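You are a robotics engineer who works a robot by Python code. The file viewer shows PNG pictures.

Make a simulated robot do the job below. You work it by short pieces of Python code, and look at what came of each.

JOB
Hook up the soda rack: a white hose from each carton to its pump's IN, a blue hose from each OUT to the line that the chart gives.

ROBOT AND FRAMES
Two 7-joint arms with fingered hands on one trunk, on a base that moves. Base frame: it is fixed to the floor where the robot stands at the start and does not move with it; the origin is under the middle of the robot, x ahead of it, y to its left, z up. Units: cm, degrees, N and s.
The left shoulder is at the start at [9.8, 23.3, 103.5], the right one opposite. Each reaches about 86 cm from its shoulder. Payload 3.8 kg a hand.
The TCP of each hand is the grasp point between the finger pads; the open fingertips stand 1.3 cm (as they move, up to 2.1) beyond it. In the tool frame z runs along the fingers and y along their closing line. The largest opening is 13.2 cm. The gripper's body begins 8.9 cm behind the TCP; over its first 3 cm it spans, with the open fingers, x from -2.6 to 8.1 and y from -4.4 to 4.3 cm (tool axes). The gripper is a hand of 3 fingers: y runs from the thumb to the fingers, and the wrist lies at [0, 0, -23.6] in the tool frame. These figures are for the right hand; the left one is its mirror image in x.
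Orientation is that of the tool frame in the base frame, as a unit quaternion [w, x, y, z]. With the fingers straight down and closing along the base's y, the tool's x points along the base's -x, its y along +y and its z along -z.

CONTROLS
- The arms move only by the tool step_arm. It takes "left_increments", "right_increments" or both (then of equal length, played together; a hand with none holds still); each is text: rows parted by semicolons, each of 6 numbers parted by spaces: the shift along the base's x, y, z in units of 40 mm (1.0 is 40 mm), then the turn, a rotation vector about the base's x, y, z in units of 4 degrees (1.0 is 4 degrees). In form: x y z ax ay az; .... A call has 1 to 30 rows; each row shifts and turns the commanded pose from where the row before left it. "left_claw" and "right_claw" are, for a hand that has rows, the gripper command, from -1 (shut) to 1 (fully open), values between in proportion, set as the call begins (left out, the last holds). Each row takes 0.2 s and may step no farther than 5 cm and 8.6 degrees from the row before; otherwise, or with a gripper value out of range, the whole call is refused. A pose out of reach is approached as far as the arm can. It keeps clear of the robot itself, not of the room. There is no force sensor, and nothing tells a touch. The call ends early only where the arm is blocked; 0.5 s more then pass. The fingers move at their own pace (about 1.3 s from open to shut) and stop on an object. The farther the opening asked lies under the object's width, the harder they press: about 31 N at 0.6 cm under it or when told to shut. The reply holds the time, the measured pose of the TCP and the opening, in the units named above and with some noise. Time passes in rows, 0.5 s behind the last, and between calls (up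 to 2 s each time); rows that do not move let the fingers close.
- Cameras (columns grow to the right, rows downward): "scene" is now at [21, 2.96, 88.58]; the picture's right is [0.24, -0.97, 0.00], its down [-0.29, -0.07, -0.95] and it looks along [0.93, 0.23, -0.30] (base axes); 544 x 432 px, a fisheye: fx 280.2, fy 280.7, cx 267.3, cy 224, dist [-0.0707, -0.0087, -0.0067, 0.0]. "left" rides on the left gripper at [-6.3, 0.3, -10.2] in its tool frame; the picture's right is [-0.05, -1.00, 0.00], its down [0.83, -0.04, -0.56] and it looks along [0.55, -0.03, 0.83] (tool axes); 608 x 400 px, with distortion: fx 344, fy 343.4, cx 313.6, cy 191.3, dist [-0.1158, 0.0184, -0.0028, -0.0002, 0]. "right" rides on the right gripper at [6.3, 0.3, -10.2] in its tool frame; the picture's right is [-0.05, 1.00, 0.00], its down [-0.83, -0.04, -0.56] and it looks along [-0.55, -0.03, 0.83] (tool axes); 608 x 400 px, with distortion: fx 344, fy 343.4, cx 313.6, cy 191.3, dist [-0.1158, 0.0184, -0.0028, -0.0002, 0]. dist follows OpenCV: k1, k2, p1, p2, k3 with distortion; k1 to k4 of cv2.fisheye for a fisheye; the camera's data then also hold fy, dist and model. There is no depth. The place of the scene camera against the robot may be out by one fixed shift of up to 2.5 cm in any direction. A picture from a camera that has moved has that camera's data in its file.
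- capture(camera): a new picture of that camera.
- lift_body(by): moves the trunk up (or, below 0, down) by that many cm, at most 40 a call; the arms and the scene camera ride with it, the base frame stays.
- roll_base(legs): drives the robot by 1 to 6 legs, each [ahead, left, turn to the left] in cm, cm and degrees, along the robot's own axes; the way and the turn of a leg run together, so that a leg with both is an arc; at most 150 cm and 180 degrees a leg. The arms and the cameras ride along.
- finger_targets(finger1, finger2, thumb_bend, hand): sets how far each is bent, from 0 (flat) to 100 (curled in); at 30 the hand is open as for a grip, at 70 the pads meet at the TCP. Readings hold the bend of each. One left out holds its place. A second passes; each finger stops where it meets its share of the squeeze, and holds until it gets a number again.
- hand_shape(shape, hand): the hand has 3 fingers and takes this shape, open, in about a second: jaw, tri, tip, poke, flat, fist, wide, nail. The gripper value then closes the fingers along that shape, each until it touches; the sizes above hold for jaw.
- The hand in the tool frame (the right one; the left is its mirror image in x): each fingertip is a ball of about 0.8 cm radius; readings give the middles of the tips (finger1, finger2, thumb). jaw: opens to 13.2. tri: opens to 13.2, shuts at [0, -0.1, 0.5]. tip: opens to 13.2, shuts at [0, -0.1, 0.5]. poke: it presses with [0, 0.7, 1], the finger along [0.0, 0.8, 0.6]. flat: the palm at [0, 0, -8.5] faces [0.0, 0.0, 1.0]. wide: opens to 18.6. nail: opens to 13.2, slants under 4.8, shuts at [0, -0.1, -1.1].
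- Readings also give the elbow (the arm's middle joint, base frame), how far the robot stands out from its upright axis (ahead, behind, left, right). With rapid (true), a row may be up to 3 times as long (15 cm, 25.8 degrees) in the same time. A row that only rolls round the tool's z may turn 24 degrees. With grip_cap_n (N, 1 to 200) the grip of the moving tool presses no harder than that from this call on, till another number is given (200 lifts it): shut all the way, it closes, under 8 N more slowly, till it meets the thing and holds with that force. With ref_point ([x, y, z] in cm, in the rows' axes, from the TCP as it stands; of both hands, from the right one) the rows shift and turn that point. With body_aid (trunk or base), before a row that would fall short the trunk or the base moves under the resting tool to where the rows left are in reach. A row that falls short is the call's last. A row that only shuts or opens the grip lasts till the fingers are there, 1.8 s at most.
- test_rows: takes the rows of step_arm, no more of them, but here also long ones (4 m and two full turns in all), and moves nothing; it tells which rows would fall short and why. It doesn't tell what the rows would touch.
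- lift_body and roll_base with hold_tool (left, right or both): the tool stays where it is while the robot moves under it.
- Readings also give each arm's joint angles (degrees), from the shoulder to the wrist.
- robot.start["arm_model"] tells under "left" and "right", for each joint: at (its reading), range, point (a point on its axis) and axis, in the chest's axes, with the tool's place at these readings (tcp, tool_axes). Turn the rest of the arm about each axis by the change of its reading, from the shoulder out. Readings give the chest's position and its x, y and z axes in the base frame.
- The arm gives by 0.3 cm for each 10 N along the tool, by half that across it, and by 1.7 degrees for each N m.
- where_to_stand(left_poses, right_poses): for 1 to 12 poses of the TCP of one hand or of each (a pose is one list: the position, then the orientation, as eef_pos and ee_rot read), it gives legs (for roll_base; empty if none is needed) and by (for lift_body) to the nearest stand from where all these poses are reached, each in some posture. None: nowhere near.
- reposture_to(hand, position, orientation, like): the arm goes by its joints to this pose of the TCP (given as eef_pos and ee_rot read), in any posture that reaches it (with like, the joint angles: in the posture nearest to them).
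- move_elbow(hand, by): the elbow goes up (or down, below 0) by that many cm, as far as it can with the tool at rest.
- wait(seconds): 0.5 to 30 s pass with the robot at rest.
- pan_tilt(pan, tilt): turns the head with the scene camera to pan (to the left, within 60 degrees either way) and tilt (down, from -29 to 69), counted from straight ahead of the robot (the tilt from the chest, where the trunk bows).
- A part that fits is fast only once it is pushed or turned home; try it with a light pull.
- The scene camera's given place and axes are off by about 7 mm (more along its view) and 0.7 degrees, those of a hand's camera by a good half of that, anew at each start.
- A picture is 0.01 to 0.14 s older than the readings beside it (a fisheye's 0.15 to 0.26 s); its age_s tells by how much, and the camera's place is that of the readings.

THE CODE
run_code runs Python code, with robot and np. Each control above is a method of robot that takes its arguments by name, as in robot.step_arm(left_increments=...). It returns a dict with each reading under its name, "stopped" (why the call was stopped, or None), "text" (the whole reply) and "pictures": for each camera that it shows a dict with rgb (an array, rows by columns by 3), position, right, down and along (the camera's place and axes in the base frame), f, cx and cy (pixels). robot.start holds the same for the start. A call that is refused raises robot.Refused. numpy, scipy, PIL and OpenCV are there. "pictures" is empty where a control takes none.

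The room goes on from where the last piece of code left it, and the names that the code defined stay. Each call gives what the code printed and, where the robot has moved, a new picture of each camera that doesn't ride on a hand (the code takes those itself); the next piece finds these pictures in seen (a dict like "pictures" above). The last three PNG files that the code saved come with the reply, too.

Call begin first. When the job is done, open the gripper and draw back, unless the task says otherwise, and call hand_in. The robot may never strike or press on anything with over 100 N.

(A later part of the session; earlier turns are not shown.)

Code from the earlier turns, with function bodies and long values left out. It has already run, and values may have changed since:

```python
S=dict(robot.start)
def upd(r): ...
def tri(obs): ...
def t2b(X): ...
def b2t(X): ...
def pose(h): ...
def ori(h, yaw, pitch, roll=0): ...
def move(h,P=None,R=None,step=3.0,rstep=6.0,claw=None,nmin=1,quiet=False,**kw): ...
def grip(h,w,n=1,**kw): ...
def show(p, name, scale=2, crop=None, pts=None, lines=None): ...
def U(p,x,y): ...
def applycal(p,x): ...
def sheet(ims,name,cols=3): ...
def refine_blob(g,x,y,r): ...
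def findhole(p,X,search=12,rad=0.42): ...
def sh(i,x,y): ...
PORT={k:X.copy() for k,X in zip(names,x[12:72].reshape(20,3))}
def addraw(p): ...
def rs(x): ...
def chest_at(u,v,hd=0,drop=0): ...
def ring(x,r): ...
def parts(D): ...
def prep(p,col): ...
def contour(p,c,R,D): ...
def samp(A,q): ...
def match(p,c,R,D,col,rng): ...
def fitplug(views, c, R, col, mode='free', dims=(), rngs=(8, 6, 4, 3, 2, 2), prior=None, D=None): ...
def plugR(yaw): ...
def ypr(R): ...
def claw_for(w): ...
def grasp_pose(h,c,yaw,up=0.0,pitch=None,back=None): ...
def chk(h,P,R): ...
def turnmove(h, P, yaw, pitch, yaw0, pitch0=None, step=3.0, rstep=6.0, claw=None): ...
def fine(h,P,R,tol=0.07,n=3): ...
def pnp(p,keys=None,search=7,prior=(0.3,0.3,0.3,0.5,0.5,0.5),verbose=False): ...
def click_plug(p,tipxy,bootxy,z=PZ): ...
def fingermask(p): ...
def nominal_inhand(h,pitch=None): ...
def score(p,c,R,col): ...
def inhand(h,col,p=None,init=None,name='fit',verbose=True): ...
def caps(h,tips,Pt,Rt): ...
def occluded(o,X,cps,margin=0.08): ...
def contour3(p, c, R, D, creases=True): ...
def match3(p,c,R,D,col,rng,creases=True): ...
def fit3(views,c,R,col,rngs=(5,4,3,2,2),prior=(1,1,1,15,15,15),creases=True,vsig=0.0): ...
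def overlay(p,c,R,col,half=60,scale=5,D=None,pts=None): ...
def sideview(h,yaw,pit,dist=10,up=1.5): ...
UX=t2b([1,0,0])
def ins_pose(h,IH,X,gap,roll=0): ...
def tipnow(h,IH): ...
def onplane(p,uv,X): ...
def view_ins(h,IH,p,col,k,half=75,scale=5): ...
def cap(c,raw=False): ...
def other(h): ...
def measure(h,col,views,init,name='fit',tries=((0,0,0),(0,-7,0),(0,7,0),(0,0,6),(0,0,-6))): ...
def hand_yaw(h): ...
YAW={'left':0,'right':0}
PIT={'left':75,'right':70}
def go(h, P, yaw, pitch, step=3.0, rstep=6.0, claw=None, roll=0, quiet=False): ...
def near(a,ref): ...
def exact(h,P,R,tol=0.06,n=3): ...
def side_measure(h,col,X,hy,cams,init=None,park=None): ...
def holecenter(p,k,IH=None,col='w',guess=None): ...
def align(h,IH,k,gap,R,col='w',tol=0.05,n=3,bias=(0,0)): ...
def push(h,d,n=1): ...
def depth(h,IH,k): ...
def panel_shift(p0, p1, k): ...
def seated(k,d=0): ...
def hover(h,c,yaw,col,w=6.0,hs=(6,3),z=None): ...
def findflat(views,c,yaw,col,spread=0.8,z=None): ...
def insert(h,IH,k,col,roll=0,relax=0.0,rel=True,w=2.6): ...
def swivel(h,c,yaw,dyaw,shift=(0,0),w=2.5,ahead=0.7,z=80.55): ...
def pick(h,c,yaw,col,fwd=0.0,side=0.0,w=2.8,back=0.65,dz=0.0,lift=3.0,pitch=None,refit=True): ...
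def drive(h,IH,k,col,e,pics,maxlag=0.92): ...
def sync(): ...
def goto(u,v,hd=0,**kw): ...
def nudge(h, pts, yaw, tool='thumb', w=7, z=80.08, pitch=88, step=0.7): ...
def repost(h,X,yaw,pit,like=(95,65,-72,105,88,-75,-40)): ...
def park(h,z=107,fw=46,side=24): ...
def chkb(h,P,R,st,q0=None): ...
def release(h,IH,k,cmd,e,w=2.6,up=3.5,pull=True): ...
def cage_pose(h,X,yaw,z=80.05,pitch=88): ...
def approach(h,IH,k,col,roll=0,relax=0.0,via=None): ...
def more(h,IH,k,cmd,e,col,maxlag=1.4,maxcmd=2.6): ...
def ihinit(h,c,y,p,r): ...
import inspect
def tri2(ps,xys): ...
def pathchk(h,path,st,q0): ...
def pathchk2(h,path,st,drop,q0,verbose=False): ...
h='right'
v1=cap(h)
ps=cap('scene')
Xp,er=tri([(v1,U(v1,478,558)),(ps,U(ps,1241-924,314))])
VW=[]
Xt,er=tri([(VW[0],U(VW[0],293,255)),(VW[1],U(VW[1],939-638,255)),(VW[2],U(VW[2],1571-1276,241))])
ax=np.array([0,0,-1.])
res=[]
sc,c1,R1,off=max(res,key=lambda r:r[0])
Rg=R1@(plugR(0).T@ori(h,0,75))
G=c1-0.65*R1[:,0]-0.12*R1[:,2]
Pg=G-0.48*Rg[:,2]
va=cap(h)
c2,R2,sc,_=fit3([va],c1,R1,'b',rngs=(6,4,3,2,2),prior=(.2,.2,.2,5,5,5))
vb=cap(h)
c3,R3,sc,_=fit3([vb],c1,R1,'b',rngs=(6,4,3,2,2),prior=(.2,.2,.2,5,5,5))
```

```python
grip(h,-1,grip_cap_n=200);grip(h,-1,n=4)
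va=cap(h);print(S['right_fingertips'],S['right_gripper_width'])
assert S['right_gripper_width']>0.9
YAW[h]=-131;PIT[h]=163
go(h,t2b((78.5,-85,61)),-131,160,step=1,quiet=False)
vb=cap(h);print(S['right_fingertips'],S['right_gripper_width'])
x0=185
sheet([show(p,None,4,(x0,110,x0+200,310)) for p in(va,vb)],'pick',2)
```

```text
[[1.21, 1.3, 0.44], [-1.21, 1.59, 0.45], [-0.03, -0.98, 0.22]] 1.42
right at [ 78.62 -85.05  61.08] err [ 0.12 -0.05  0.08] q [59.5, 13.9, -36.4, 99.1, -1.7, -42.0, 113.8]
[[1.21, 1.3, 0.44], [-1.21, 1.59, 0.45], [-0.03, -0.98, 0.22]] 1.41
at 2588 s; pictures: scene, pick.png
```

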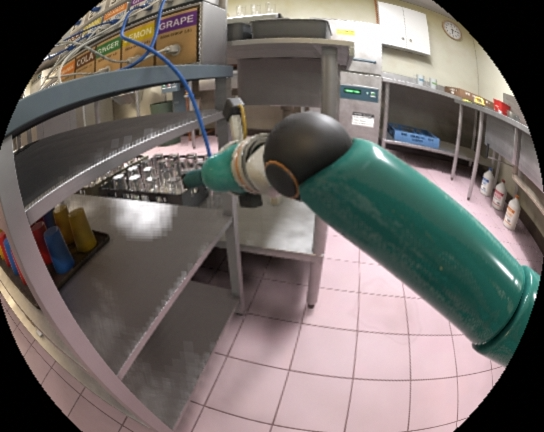

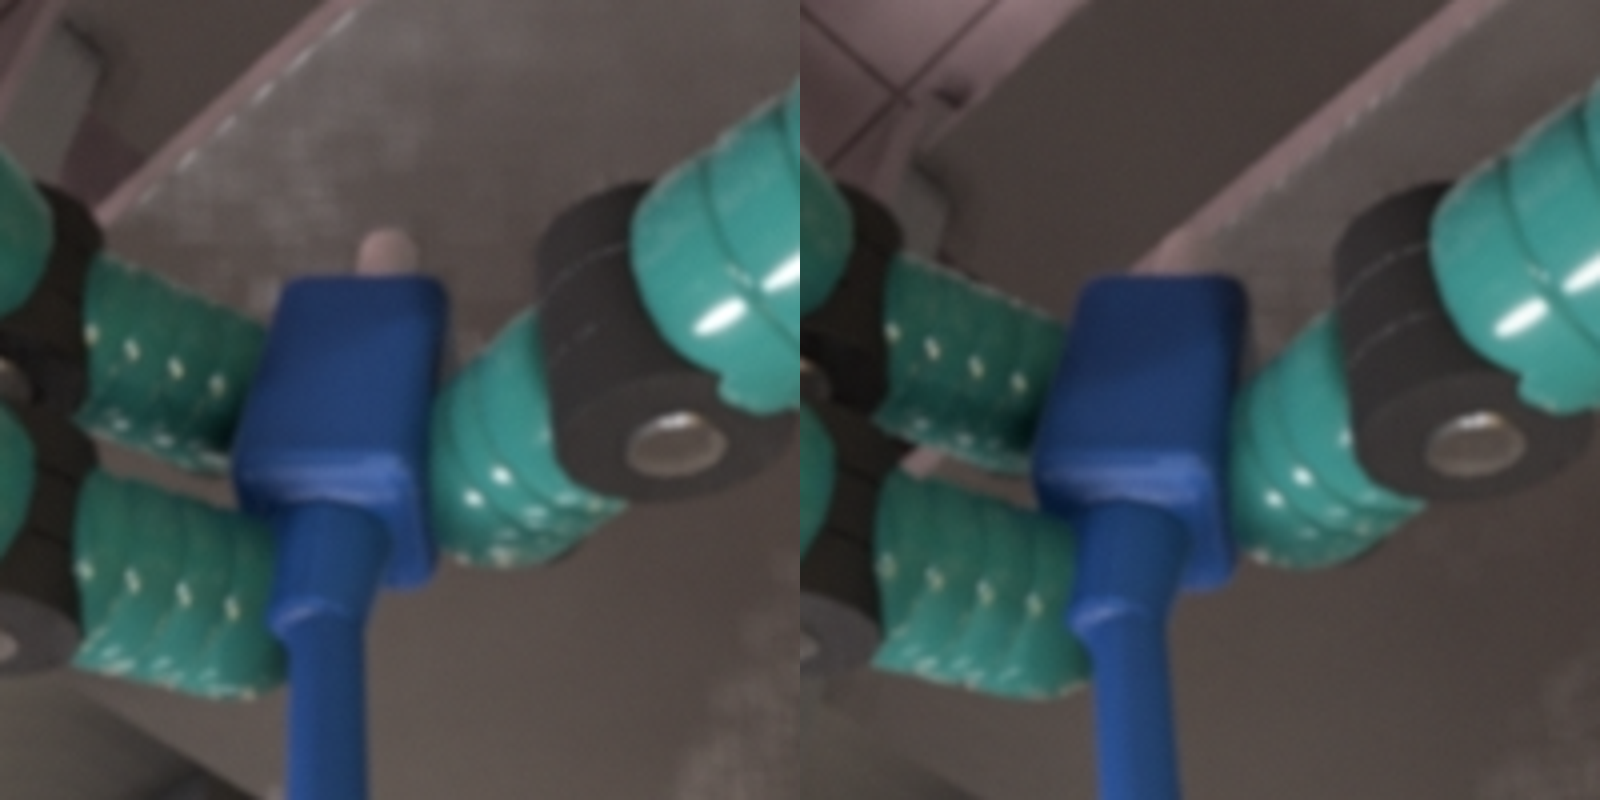

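```python
ims=[]
go(h,t2b((76,-90,68)),-128,145,step=1.2,rstep=4,quiet=False)
go(h,t2b((73,-93,77)),-120,115,step=1.2,rstep=4,quiet=False);ims.append(show(cap('scene'),None,1.2))
r=upd(robot.lift_body(by=12));print(r['stopped'],b2t(pose(h)[0]),S['right_joint angles']);ims.append(show(cap('scene'),None,1.2))
ims.append(show(cap(h),None,1.05))
sheet(ims,'lift',3);print(S['right_fingertips'],S['right_gripper_width'])
```

```text
right at [ 76.14 -90.    67.96] err [ 0.14  0.   -0.04] q [68.5, 21.0, -32.3, 115.8, 18.8, -75.0, 110.4]
right at [ 73.   -93.14  77.03] err [-0.   -0.14  0.03] q [97.3, 24.4, -30.8, 107.7, 53.5, -111.0, 115.9]
None [ 73.01 -92.89  88.82] [88.8, 15.9, -23.5, 102.5, 45.7, -115.0, 106.9]
[[1.21, 1.3, 0.44], [-1.21, 1.59, 0.45], [-0.03, -0.98, 0.22]] 1.41
at 2594 s; pictures: scene, lift.png
```

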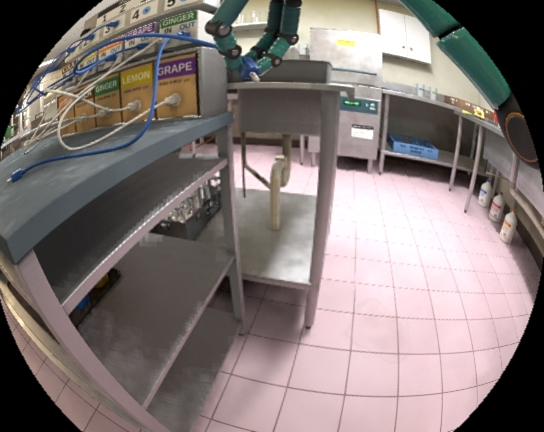

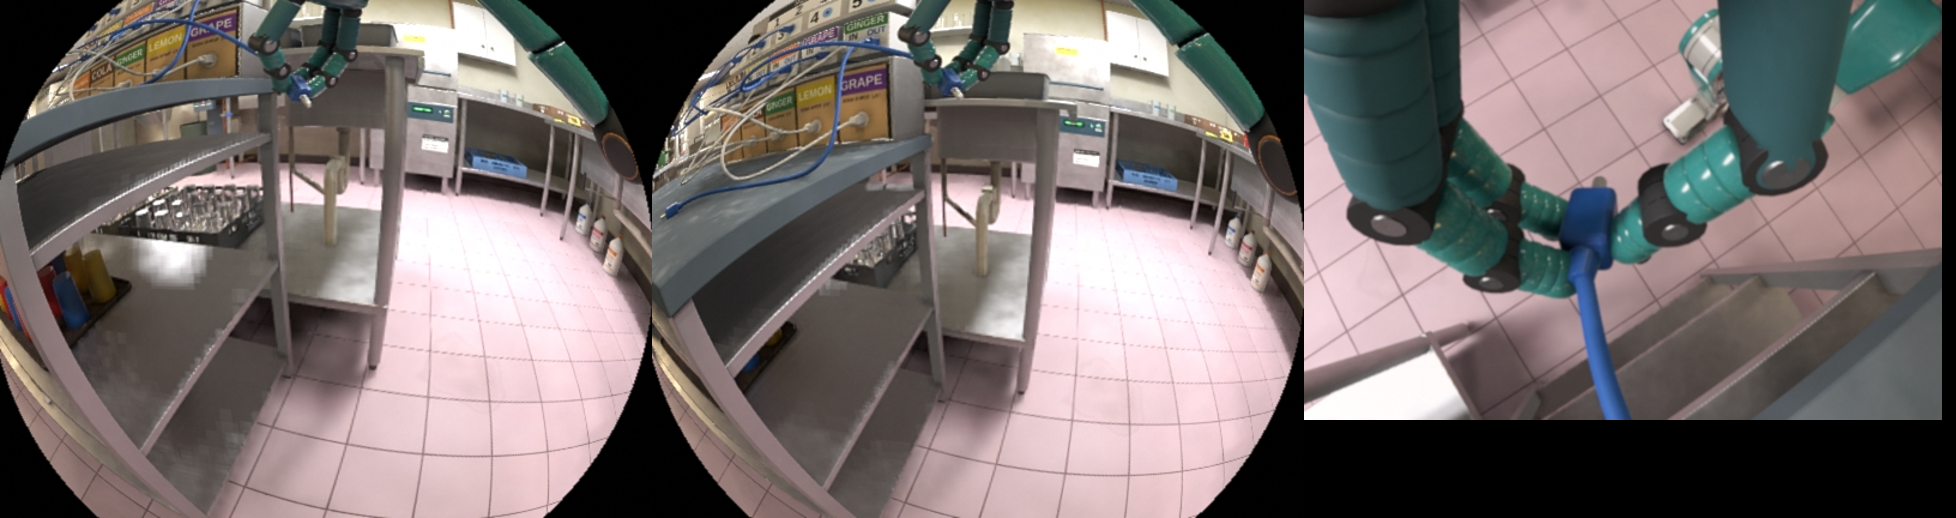

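```python
r=upd(robot.lift_body(by=13,hold_tool='right'));print(r['stopped'],b2t(pose(h)[0]),S['right_joint angles'],b2t(np.array(S['right_elbow'])),b2t(np.array(S['chest position'])))
r=upd(robot.move_elbow(hand='right',by=12));print(r['stopped'],b2t(pose(h)[0]),S['right_joint angles'],b2t(np.array(S['right_elbow'])))
go(h,t2b((72,-92,97)),-100,85,step=1.2,rstep=4,quiet=False)
print(b2t(pose('left')[0]),S['left_joint angles'])
sheet([show(cap('scene'),None,1.7),show(cap(h),None,1.5)],'lift',2);print(S['right_fingertips'],S['right_gripper_width'])
```

```text
None [ 73.   -92.94  88.68] [61.3, 13.1, -35.1, 86.3, 41.2, -90.6, 96.5] [  55.62 -126.79   99.25] [  21.21 -108.03  117.49]
None [ 72.95 -92.96  88.88] [80.5, 29.9, -67.0, 87.4, 65.6, -67.8, 113.7] [  60.75 -130.6   110.76]
right at [ 72.02 -92.    97.05] err [ 0.02 -0.    0.05] q [101.5, 10.2, -68.1, 48.3, 85.5, -98.1, 78.0]
[ 61.03 -76.53 123.74] [96.1, 71.3, -34.0, 110.5, 94.1, -113.9, -28.8]
[[1.21, 1.3, 0.44], [-1.21, 1.59, 0.45], [-0.03, -0.98, 0.22]] 1.39
at 2601 s; pictures: scene, lift.png
```

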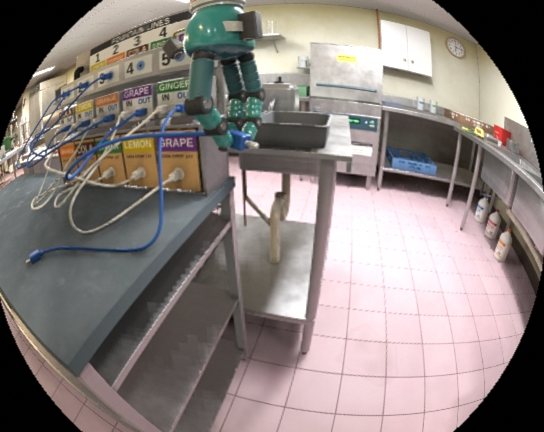

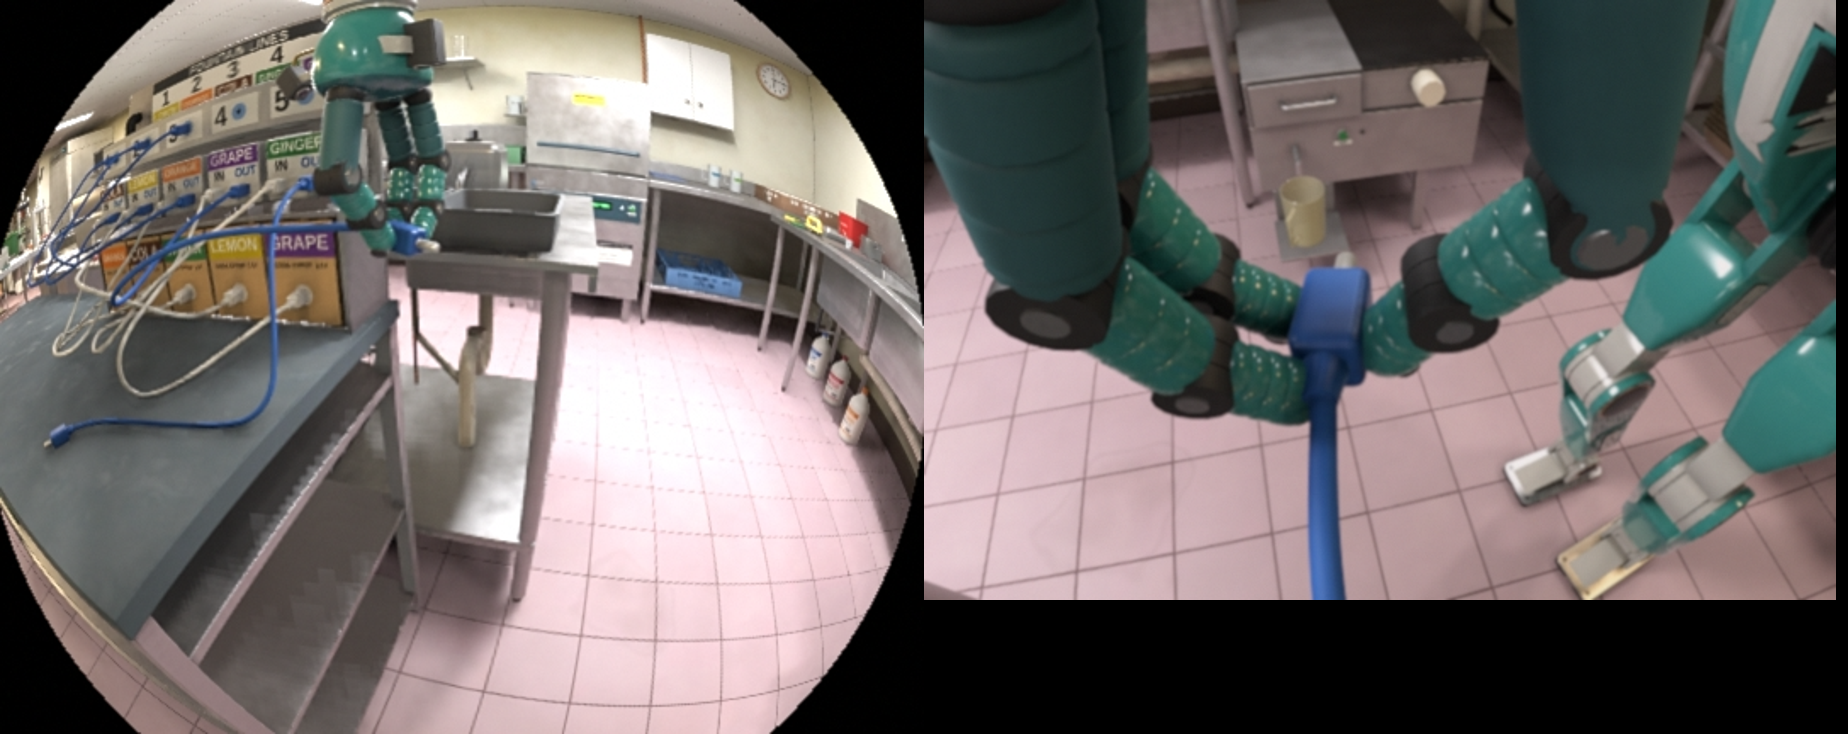

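```python
ims=[]
goto(18,-92,10,hold_tool='right');print(S['right_joint angles'])
go(h,t2b((70,-89,104)),-65,75,step=1.2,rstep=4,quiet=False);ims.append(show(cap('scene'),None,1.2))
goto(17,-76,20,hold_tool='right')
park('left',z=119)
go(h,t2b((70,-82,110)),-25,75,step=1.2,rstep=4,quiet=False);ims.append(show(cap('scene'),None,1.2))
goto(16,-68,22,hold_tool='right')
go(h,t2b((72,-76,112)),15,75,step=1.2,rstep=4,quiet=False);ims.append(show(cap('scene'),None,1.2))
sheet(ims,'lift',3);print(S['right_fingertips'],S['right_gripper_width'],S['left_joint angles'])
```

```text
base [ 17.98 -91.68  10.2 ] None
[93.1, 36.7, -67.8, 74.1, 87.2, -98.4, 76.0]
right at [ 69.96 -89.01 103.96] err [-0.04 -0.01 -0.04] q [107.1, 32.7, -76.6, 75.4, 91.3, -103.0, 49.5]
base [ 17.   -76.29  19.9 ] None
right at [ 70.03 -82.11 110.05] err [ 0.03 -0.11  0.05] q [102.9, 66.8, -68.7, 104.6, 92.6, -102.1, 14.6]
base [ 16.38 -68.02  21.9 ] None
right at [ 71.97 -76.05 112.05] err [-0.03 -0.05  0.05] q [98.0, 78.6, -62.6, 105.0, 95.1, -94.4, -33.2]
[[1.21, 1.3, 0.44], [-1.21, 1.59, 0.45], [-0.03, -0.98, 0.22]] 1.39 [96.9, 77.1, -46.5, 114.1, 93.2, -101.2, -29.6]
at 2621 s; pictures: scene, lift.png
```

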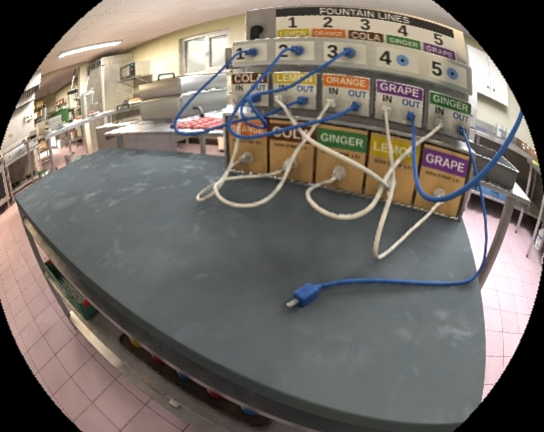

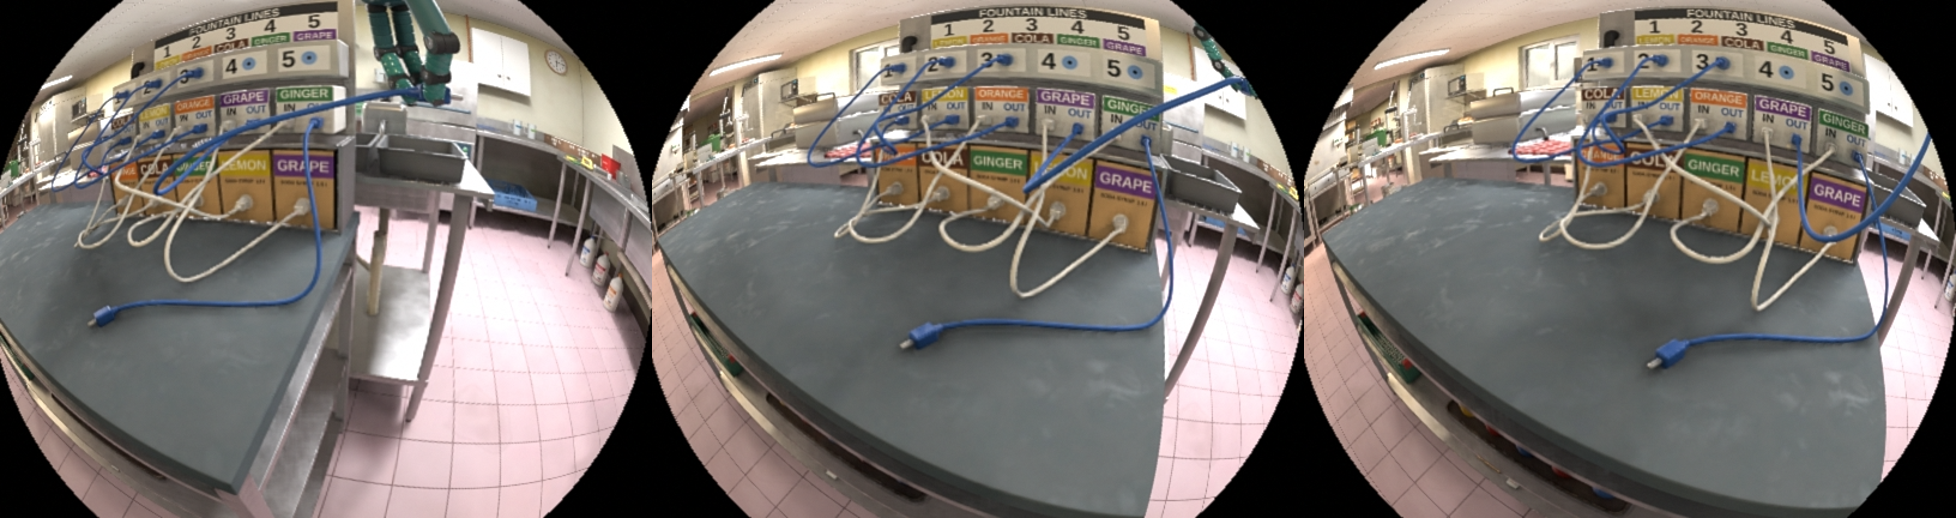

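```python
IH,views=side_measure('right','b',(73,-75,112),27,[(-64,50,10,2),(-72,62,9,3)],init=ihinit('right',[-0.62,0.1,0.5],-6,-1,-3))
print(IH[0])
```

```text
sc 0.78 c [-0.67  0.35  0.4 ] tip [-3.35 -0.1   1.04] ypr [-9.35 -1.49 -2.04] off 0.03
  sc 0.78 c [-0.67  0.36  0.4 ] tip [-3.35 -0.1   1.05] ypr [-9.43 -1.5  -1.99] off 0.03
  sc 0.77 c [-0.67  0.36  0.4 ] tip [-3.35 -0.1   1.05] ypr [-9.37 -1.51 -1.85] off 0.03
[-0.67  0.35  0.4 ]
at 2631 s; pictures: scene, fit.png
```

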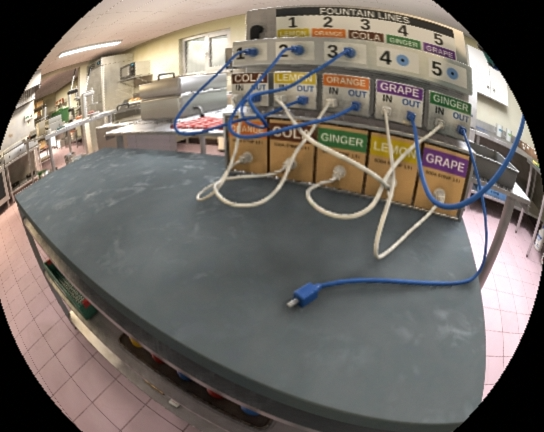

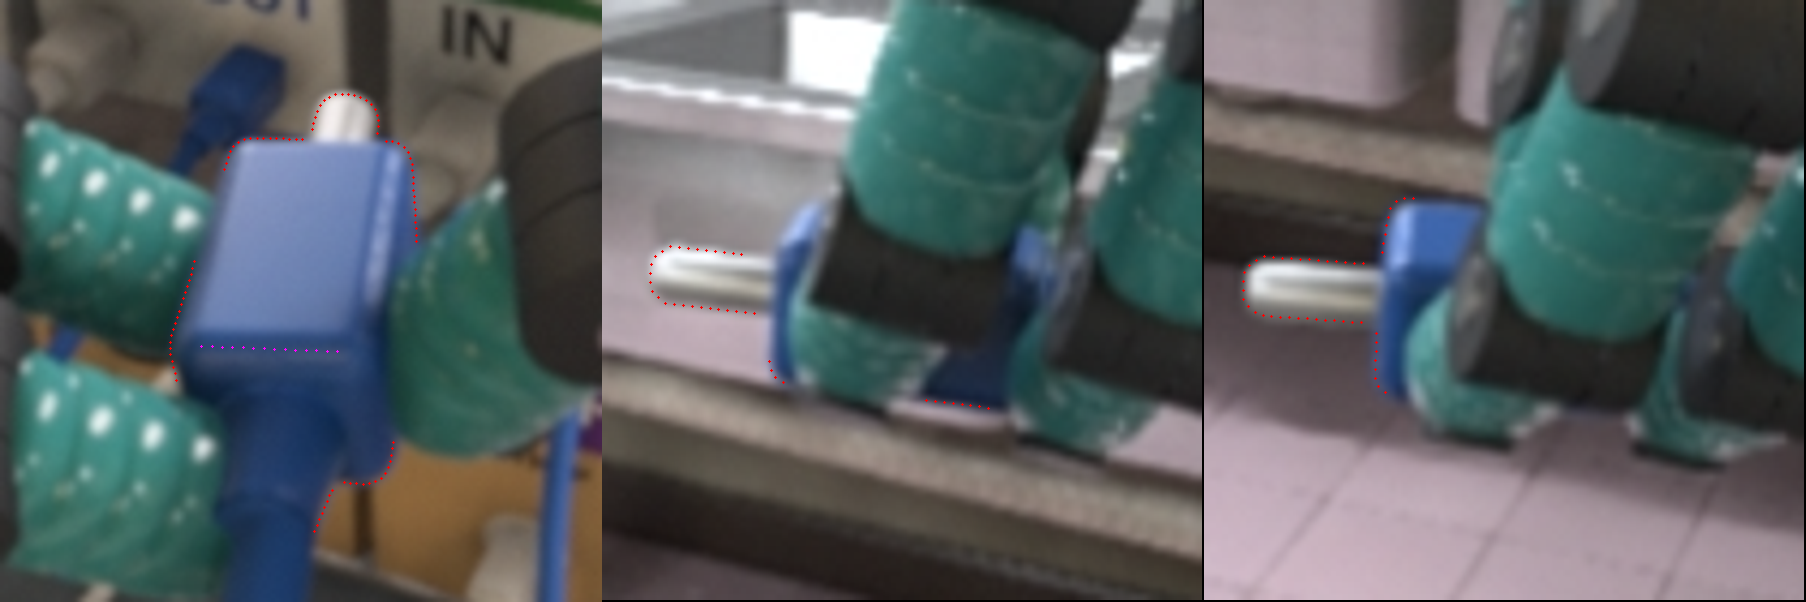

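```python
park('left',z=118)
goto(19.3,-61,29,hold_tool='right')
go(h,t2b((82,-70.8,112)),10,75,step=1.0,quiet=False)
p0=cap(h)
P,R=ins_pose(h,IH,PORT['L5'],3.0);print(chk(h,P+4.6*UX,R))
move(h,P,R,step=1.0,rstep=4,quiet=True);upd(robot.wait(seconds=0.5))
p1=cap(h);print(S['right_fingertips'],S['right_gripper_width'])
sheet([view_ins(h,IH,p,'b','L5',90,4) for p in (p0,p1)],'ins',2)
```

```text
base [ 18.7  -61.19  28.9 ] None
right at [ 81.77 -70.85 111.97] err [-0.23 -0.05 -0.03] q [92.0, 86.0, -60.1, 96.2, 92.8, -94.7, -38.6]
(array([ 98.,  70., -70.,  56.,  89., -91., -62.]), 0.0, 24)
[[1.21, 1.3, 0.44], [-1.21, 1.59, 0.45], [-0.03, -0.98, 0.22]] 1.39
at 2643 s; pictures: scene, ins.png
```

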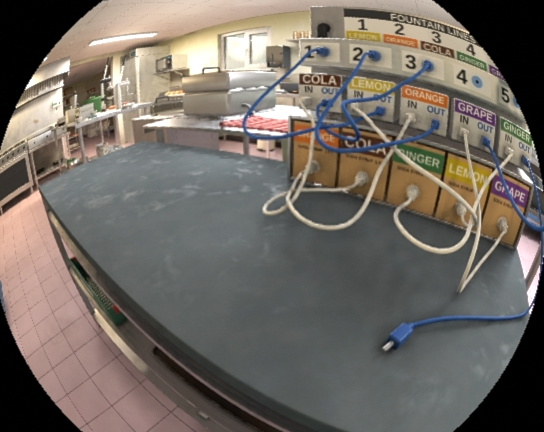

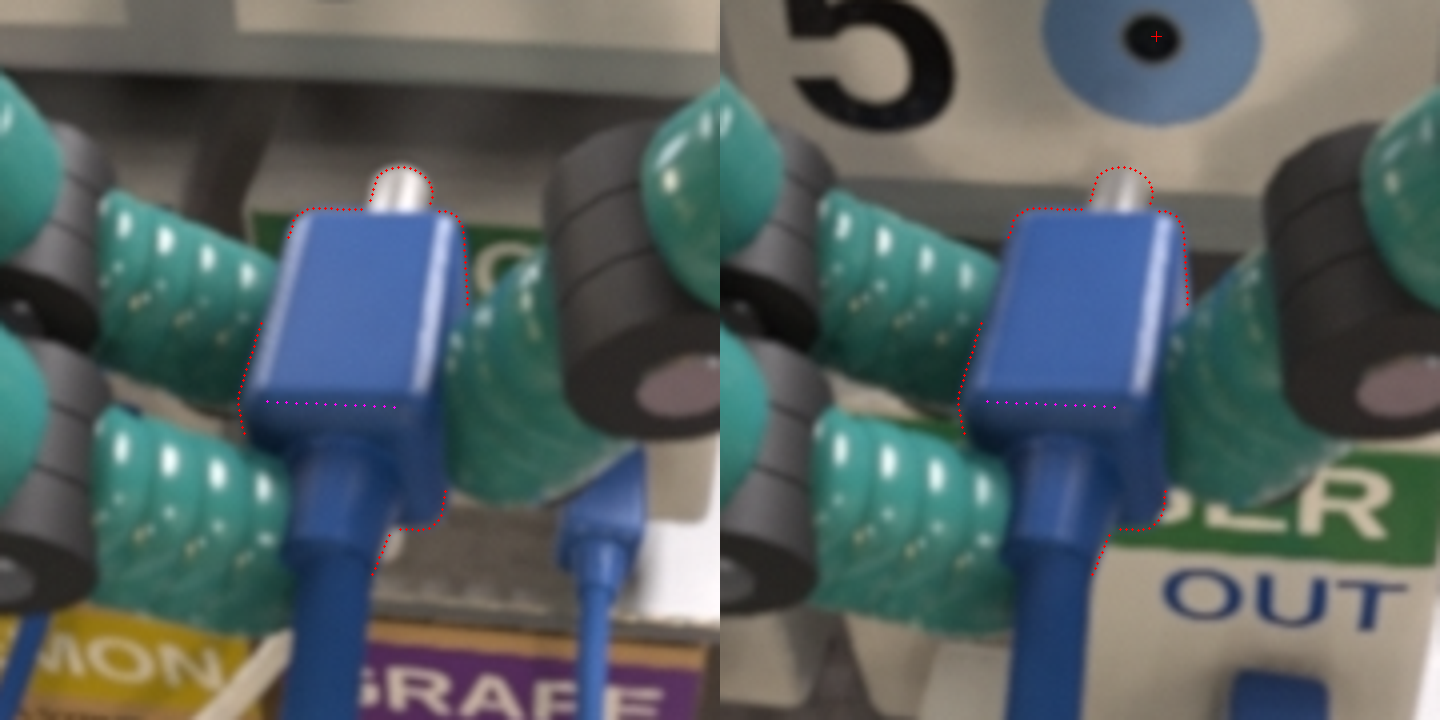

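```python
YAW[h]=9;PIT[h]=75
ok,cmd,e=insert('right',IH,'L5','b',w=2.8)
print(ok,cmd,e)
```

```text
gap 1.41  dv -0.11 dz 0.15 | hole off [-0.01  0.06] r 0.33 con 64 n 43
  gap 1.24  dv 0.05 dz -0.11 | hole off [-0.09 -0.  ] r 0.33 con 66 n 45
  gap 0.59  dv -0.01 dz 0.05 | hole off [-0.11 -0.03] r 0.35 con 65 n 25
  cmd 0.10 [ 0.04 -0.08 -0.11]
  cmd 0.50 [ 0.32 -0.04 -0.15]
  cmd 0.80 [ 0.49 -0.1  -0.13]
  cmd 1.10 [ 0.85 -0.09 -0.01]
  cmd 1.40 [ 0.91 -0.13 -0.1 ]
  cmd 1.70 [ 1.04 -0.08 -0.05]
  cmd 2.00 [ 1.46 -0.05 -0.01]
  cmd 2.30 [ 1.43 -0.   -0.08]
  after light pull [ 1.36 -0.07 -0.05]
True 2.3 [ 1.43 -0.   -0.08]
at 2656 s; pictures: scene, ins.png
```

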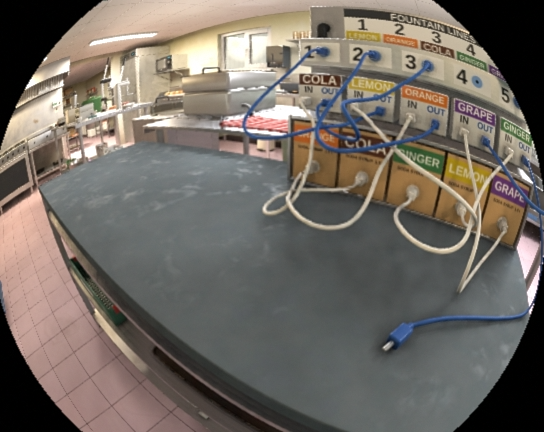

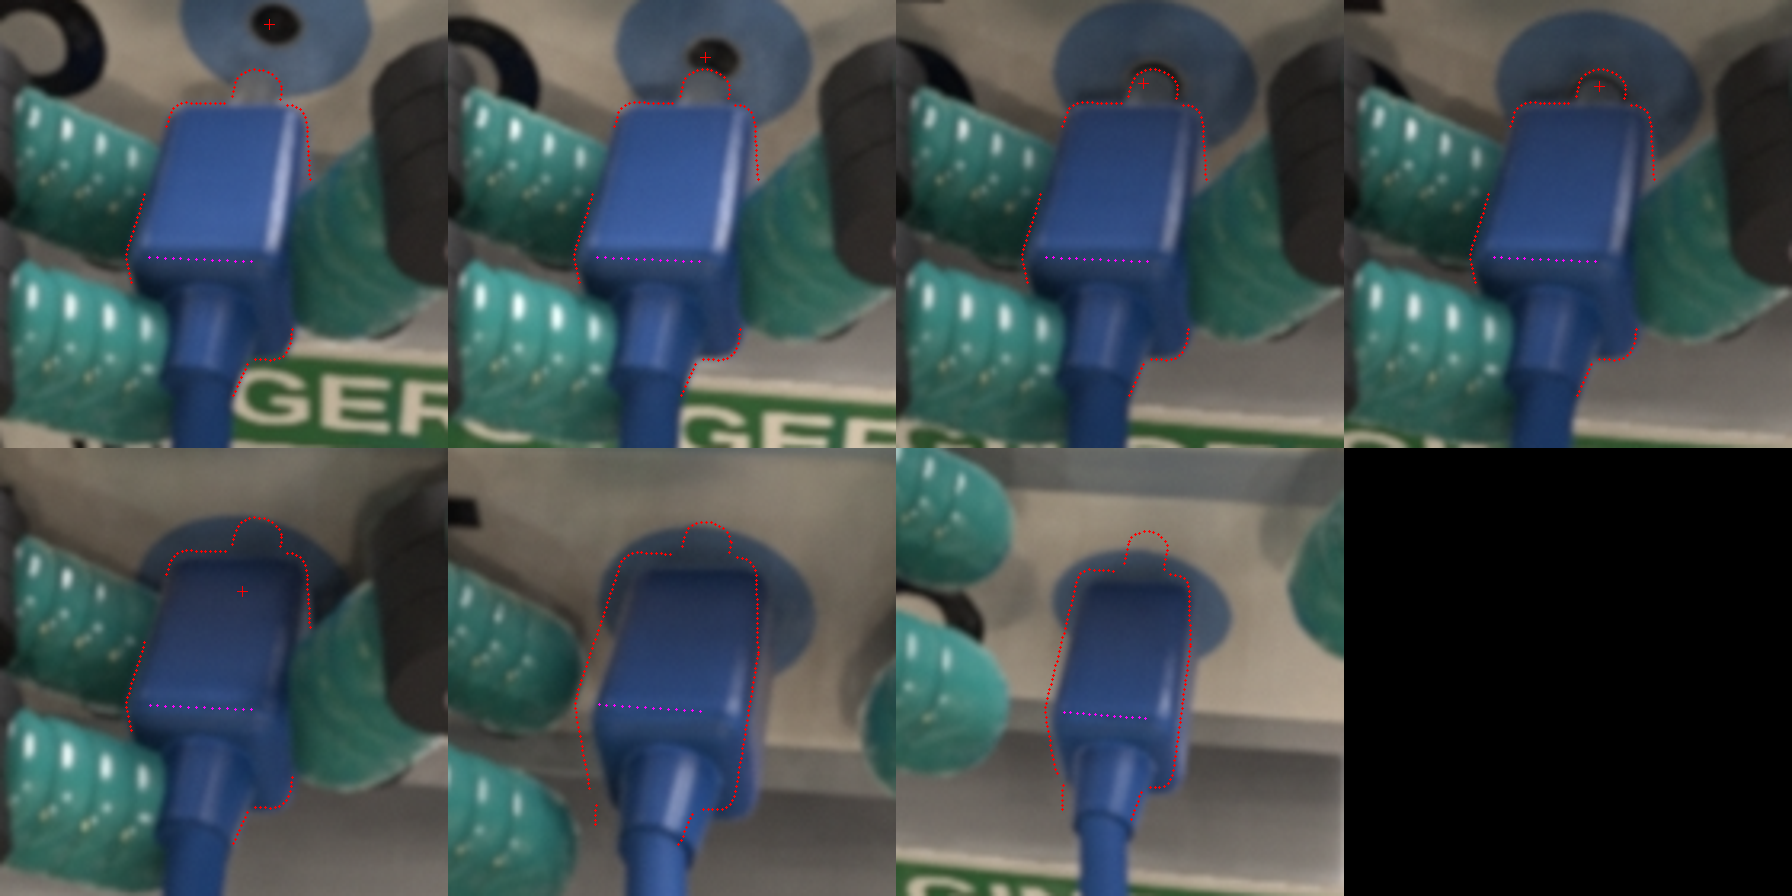

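```python
go(h,t2b((76,-72,121)),9,68,step=1.5,quiet=True)
park('right',z=118)
goto(9,-64,0)
p=cap('scene')
show(p,'w',2)
```

```text
base [  9.5 -63.7   0.2] None
at 2663 s; pictures: scene, w.png
```

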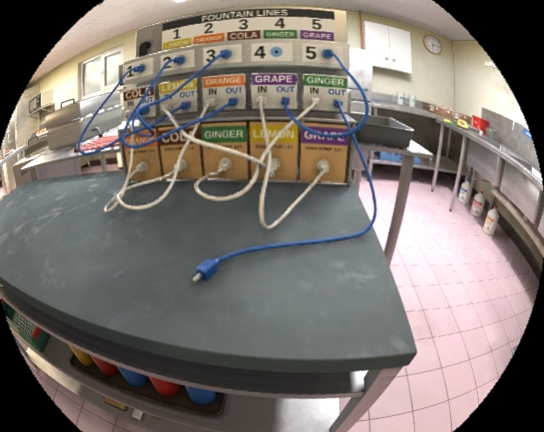

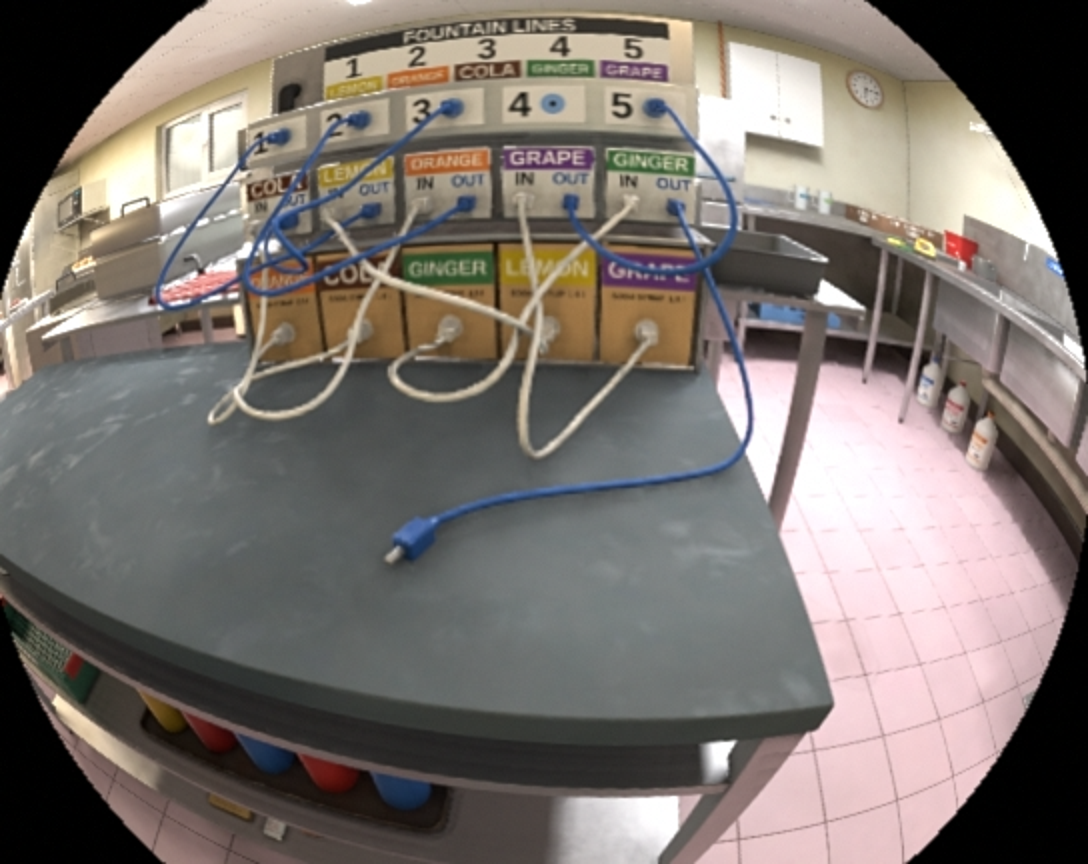

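```python
h='left'
c,yaw=click_plug(p,(388,562),(441,520))
go(h,t2b((56,-48,102)),70,75,claw=claw_for(6),quiet=True)
go(h,t2b((58,-52,92)),yaw,75,quiet=False)
c,Rp,yaw=hover(h,c,yaw,'b')
print(b2t(c),yaw)
```

```text
click [ 59.46 -52.97  80.  ] 153.8 len 5.23
left at [ 58.17 -51.87  92.02] err [0.17 0.13 0.02] q [92.6, 37.7, -79.1, 73.2, 98.6, -96.3, 117.6]
  view [ 60.58 -52.71  80.  ] [155.16   0.07  -0.64] sc 0.87
  view [ 60.45 -52.67  80.  ] [155.01   0.1   -0.86] sc 0.84
q [87.8, 28.8, -82.6, 59.7, 94.7, -89.9, 111.9]
[ 60.51 -52.69  80.  ] 155.0848700747295
at 2673 s; pictures: scene, fit.png
```

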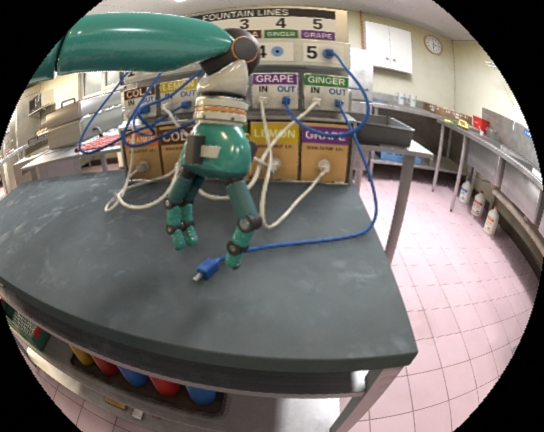

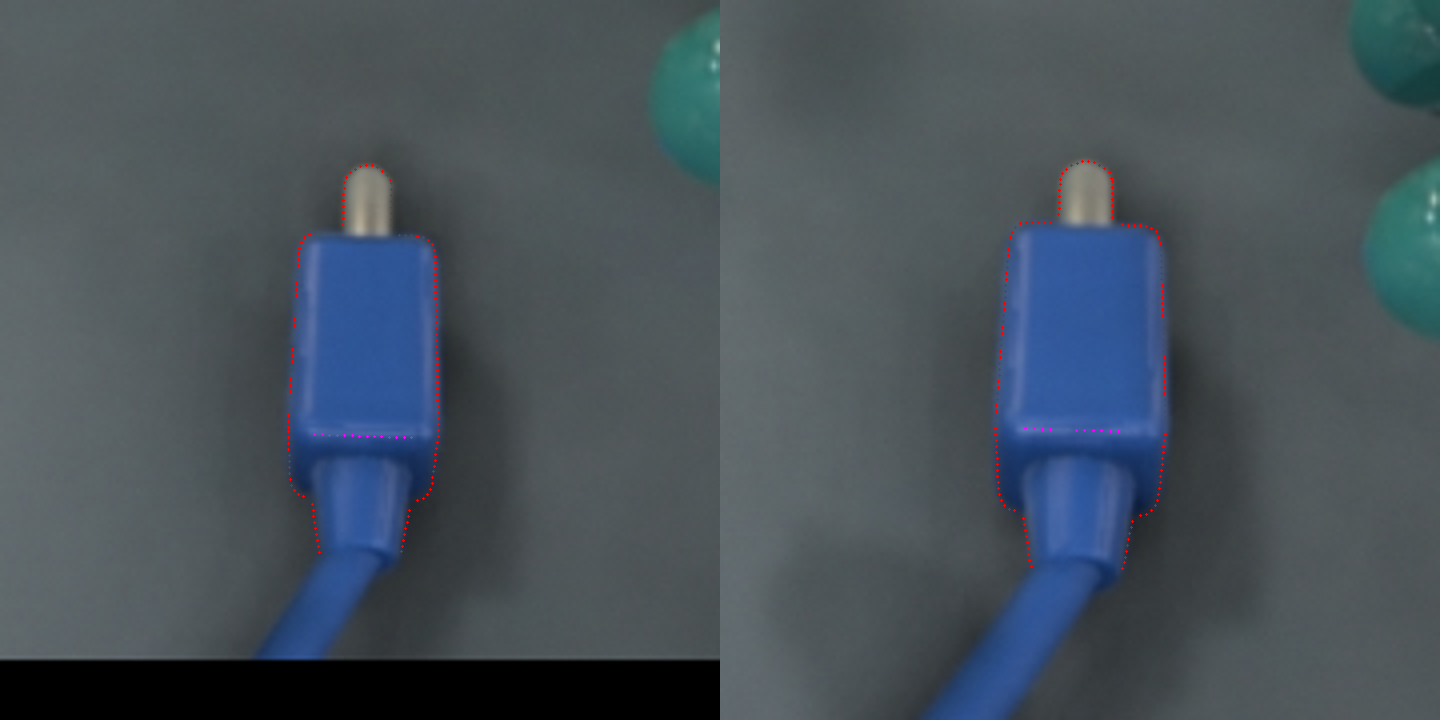

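```python
src=inspect.getsource(pick).replace('def pick(','def pick2(').replace('refit=True):','refit=True,press=0.15):').replace("    grip(h,-1,grip_cap_n=200)","    run_rows(h,[np.r_[0,0,(dzz-press)/4,0,0,0]])\n    grip(h,-1,grip_cap_n=200)")
exec(src)
vs=pick2('left',c,yaw,'b')
```

```text
view [ 60.58 -52.69  79.99] [155.63   1.63   0.13] sc 0.79
  correction (fwd,left,up) [-0.07  0.07 -0.05] yaw 0.5
closed [[-1.18, 1.23, 0.35], [1.18, 1.43, 0.44], [0.0, -1.19, 0.3]] 1.14
at 2679 s; pictures: scene, pick.png
```

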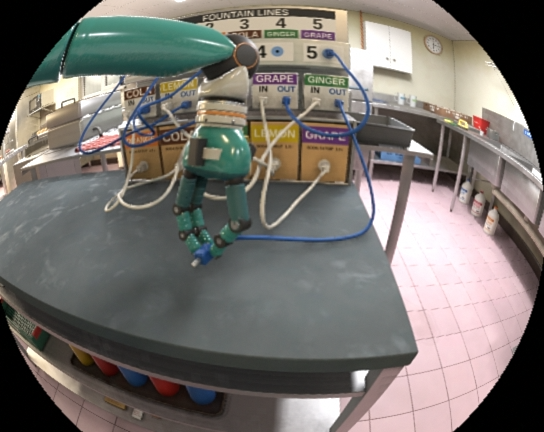

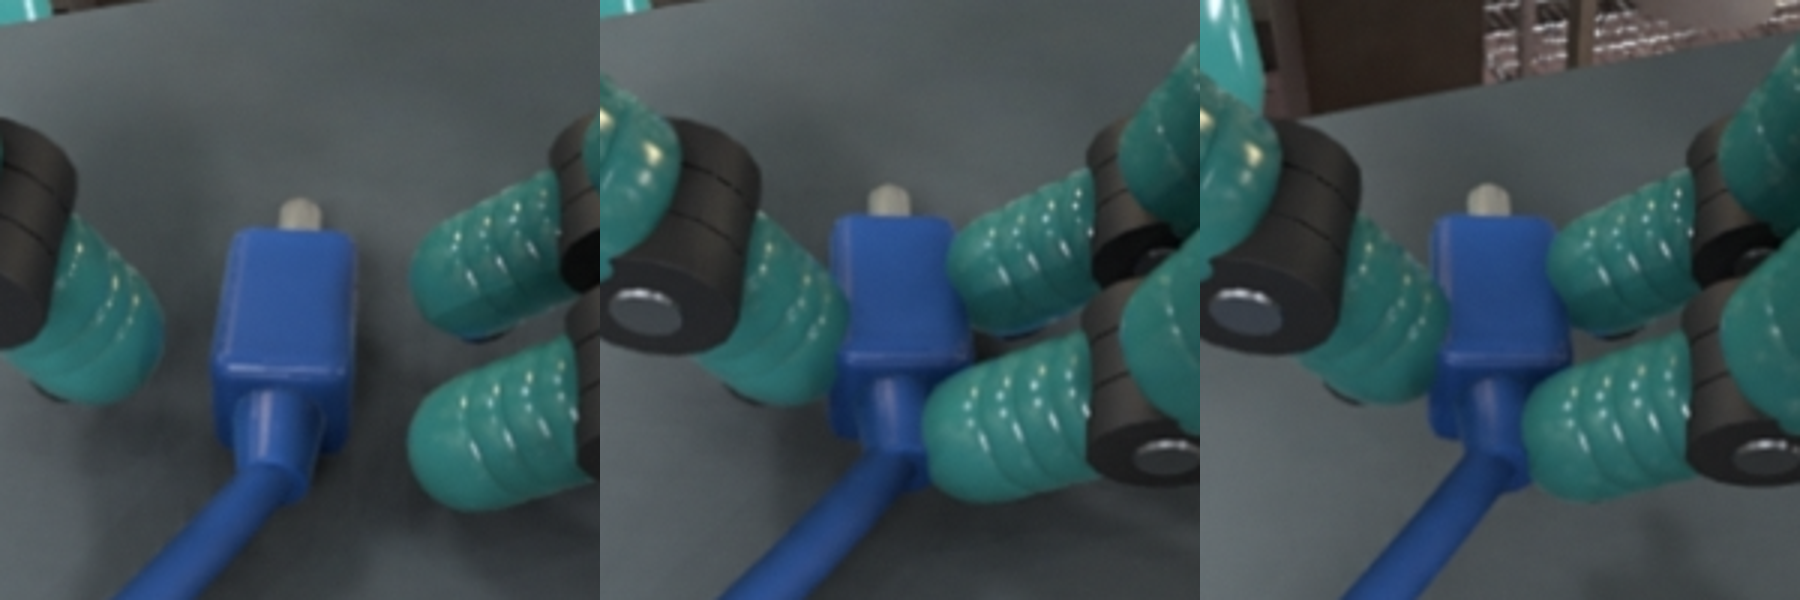

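```python
ims=[];gs=[]
for X,yw,pt in [((58,-52,92),115,75),((59,-52,102),70,75),((64,-53,110),20,75)]:
    go(h,t2b(X),yw,pt,step=1.1,rstep=5,quiet=True);ims.append(show(cap('scene'),None,1.2))
    gs.append(show(cap(h),None,3,(190,110,390,310)));print(S['left_fingertips'],S['left_gripper_width'])
sheet(ims,'lift',3);sheet(gs,'w7',3)
```

```text
[[-1.18, 1.23, 0.35], [1.18, 1.43, 0.44], [0.0, -1.19, 0.3]] 1.14
[[-1.18, 1.23, 0.35], [1.18, 1.43, 0.44], [0.0, -1.19, 0.3]] 1.14
[[-1.18, 1.23, 0.35], [1.18, 1.43, 0.44], [0.0, -1.19, 0.3]] 1.15
at 2687 s; pictures: scene, lift.png, w7.png
```

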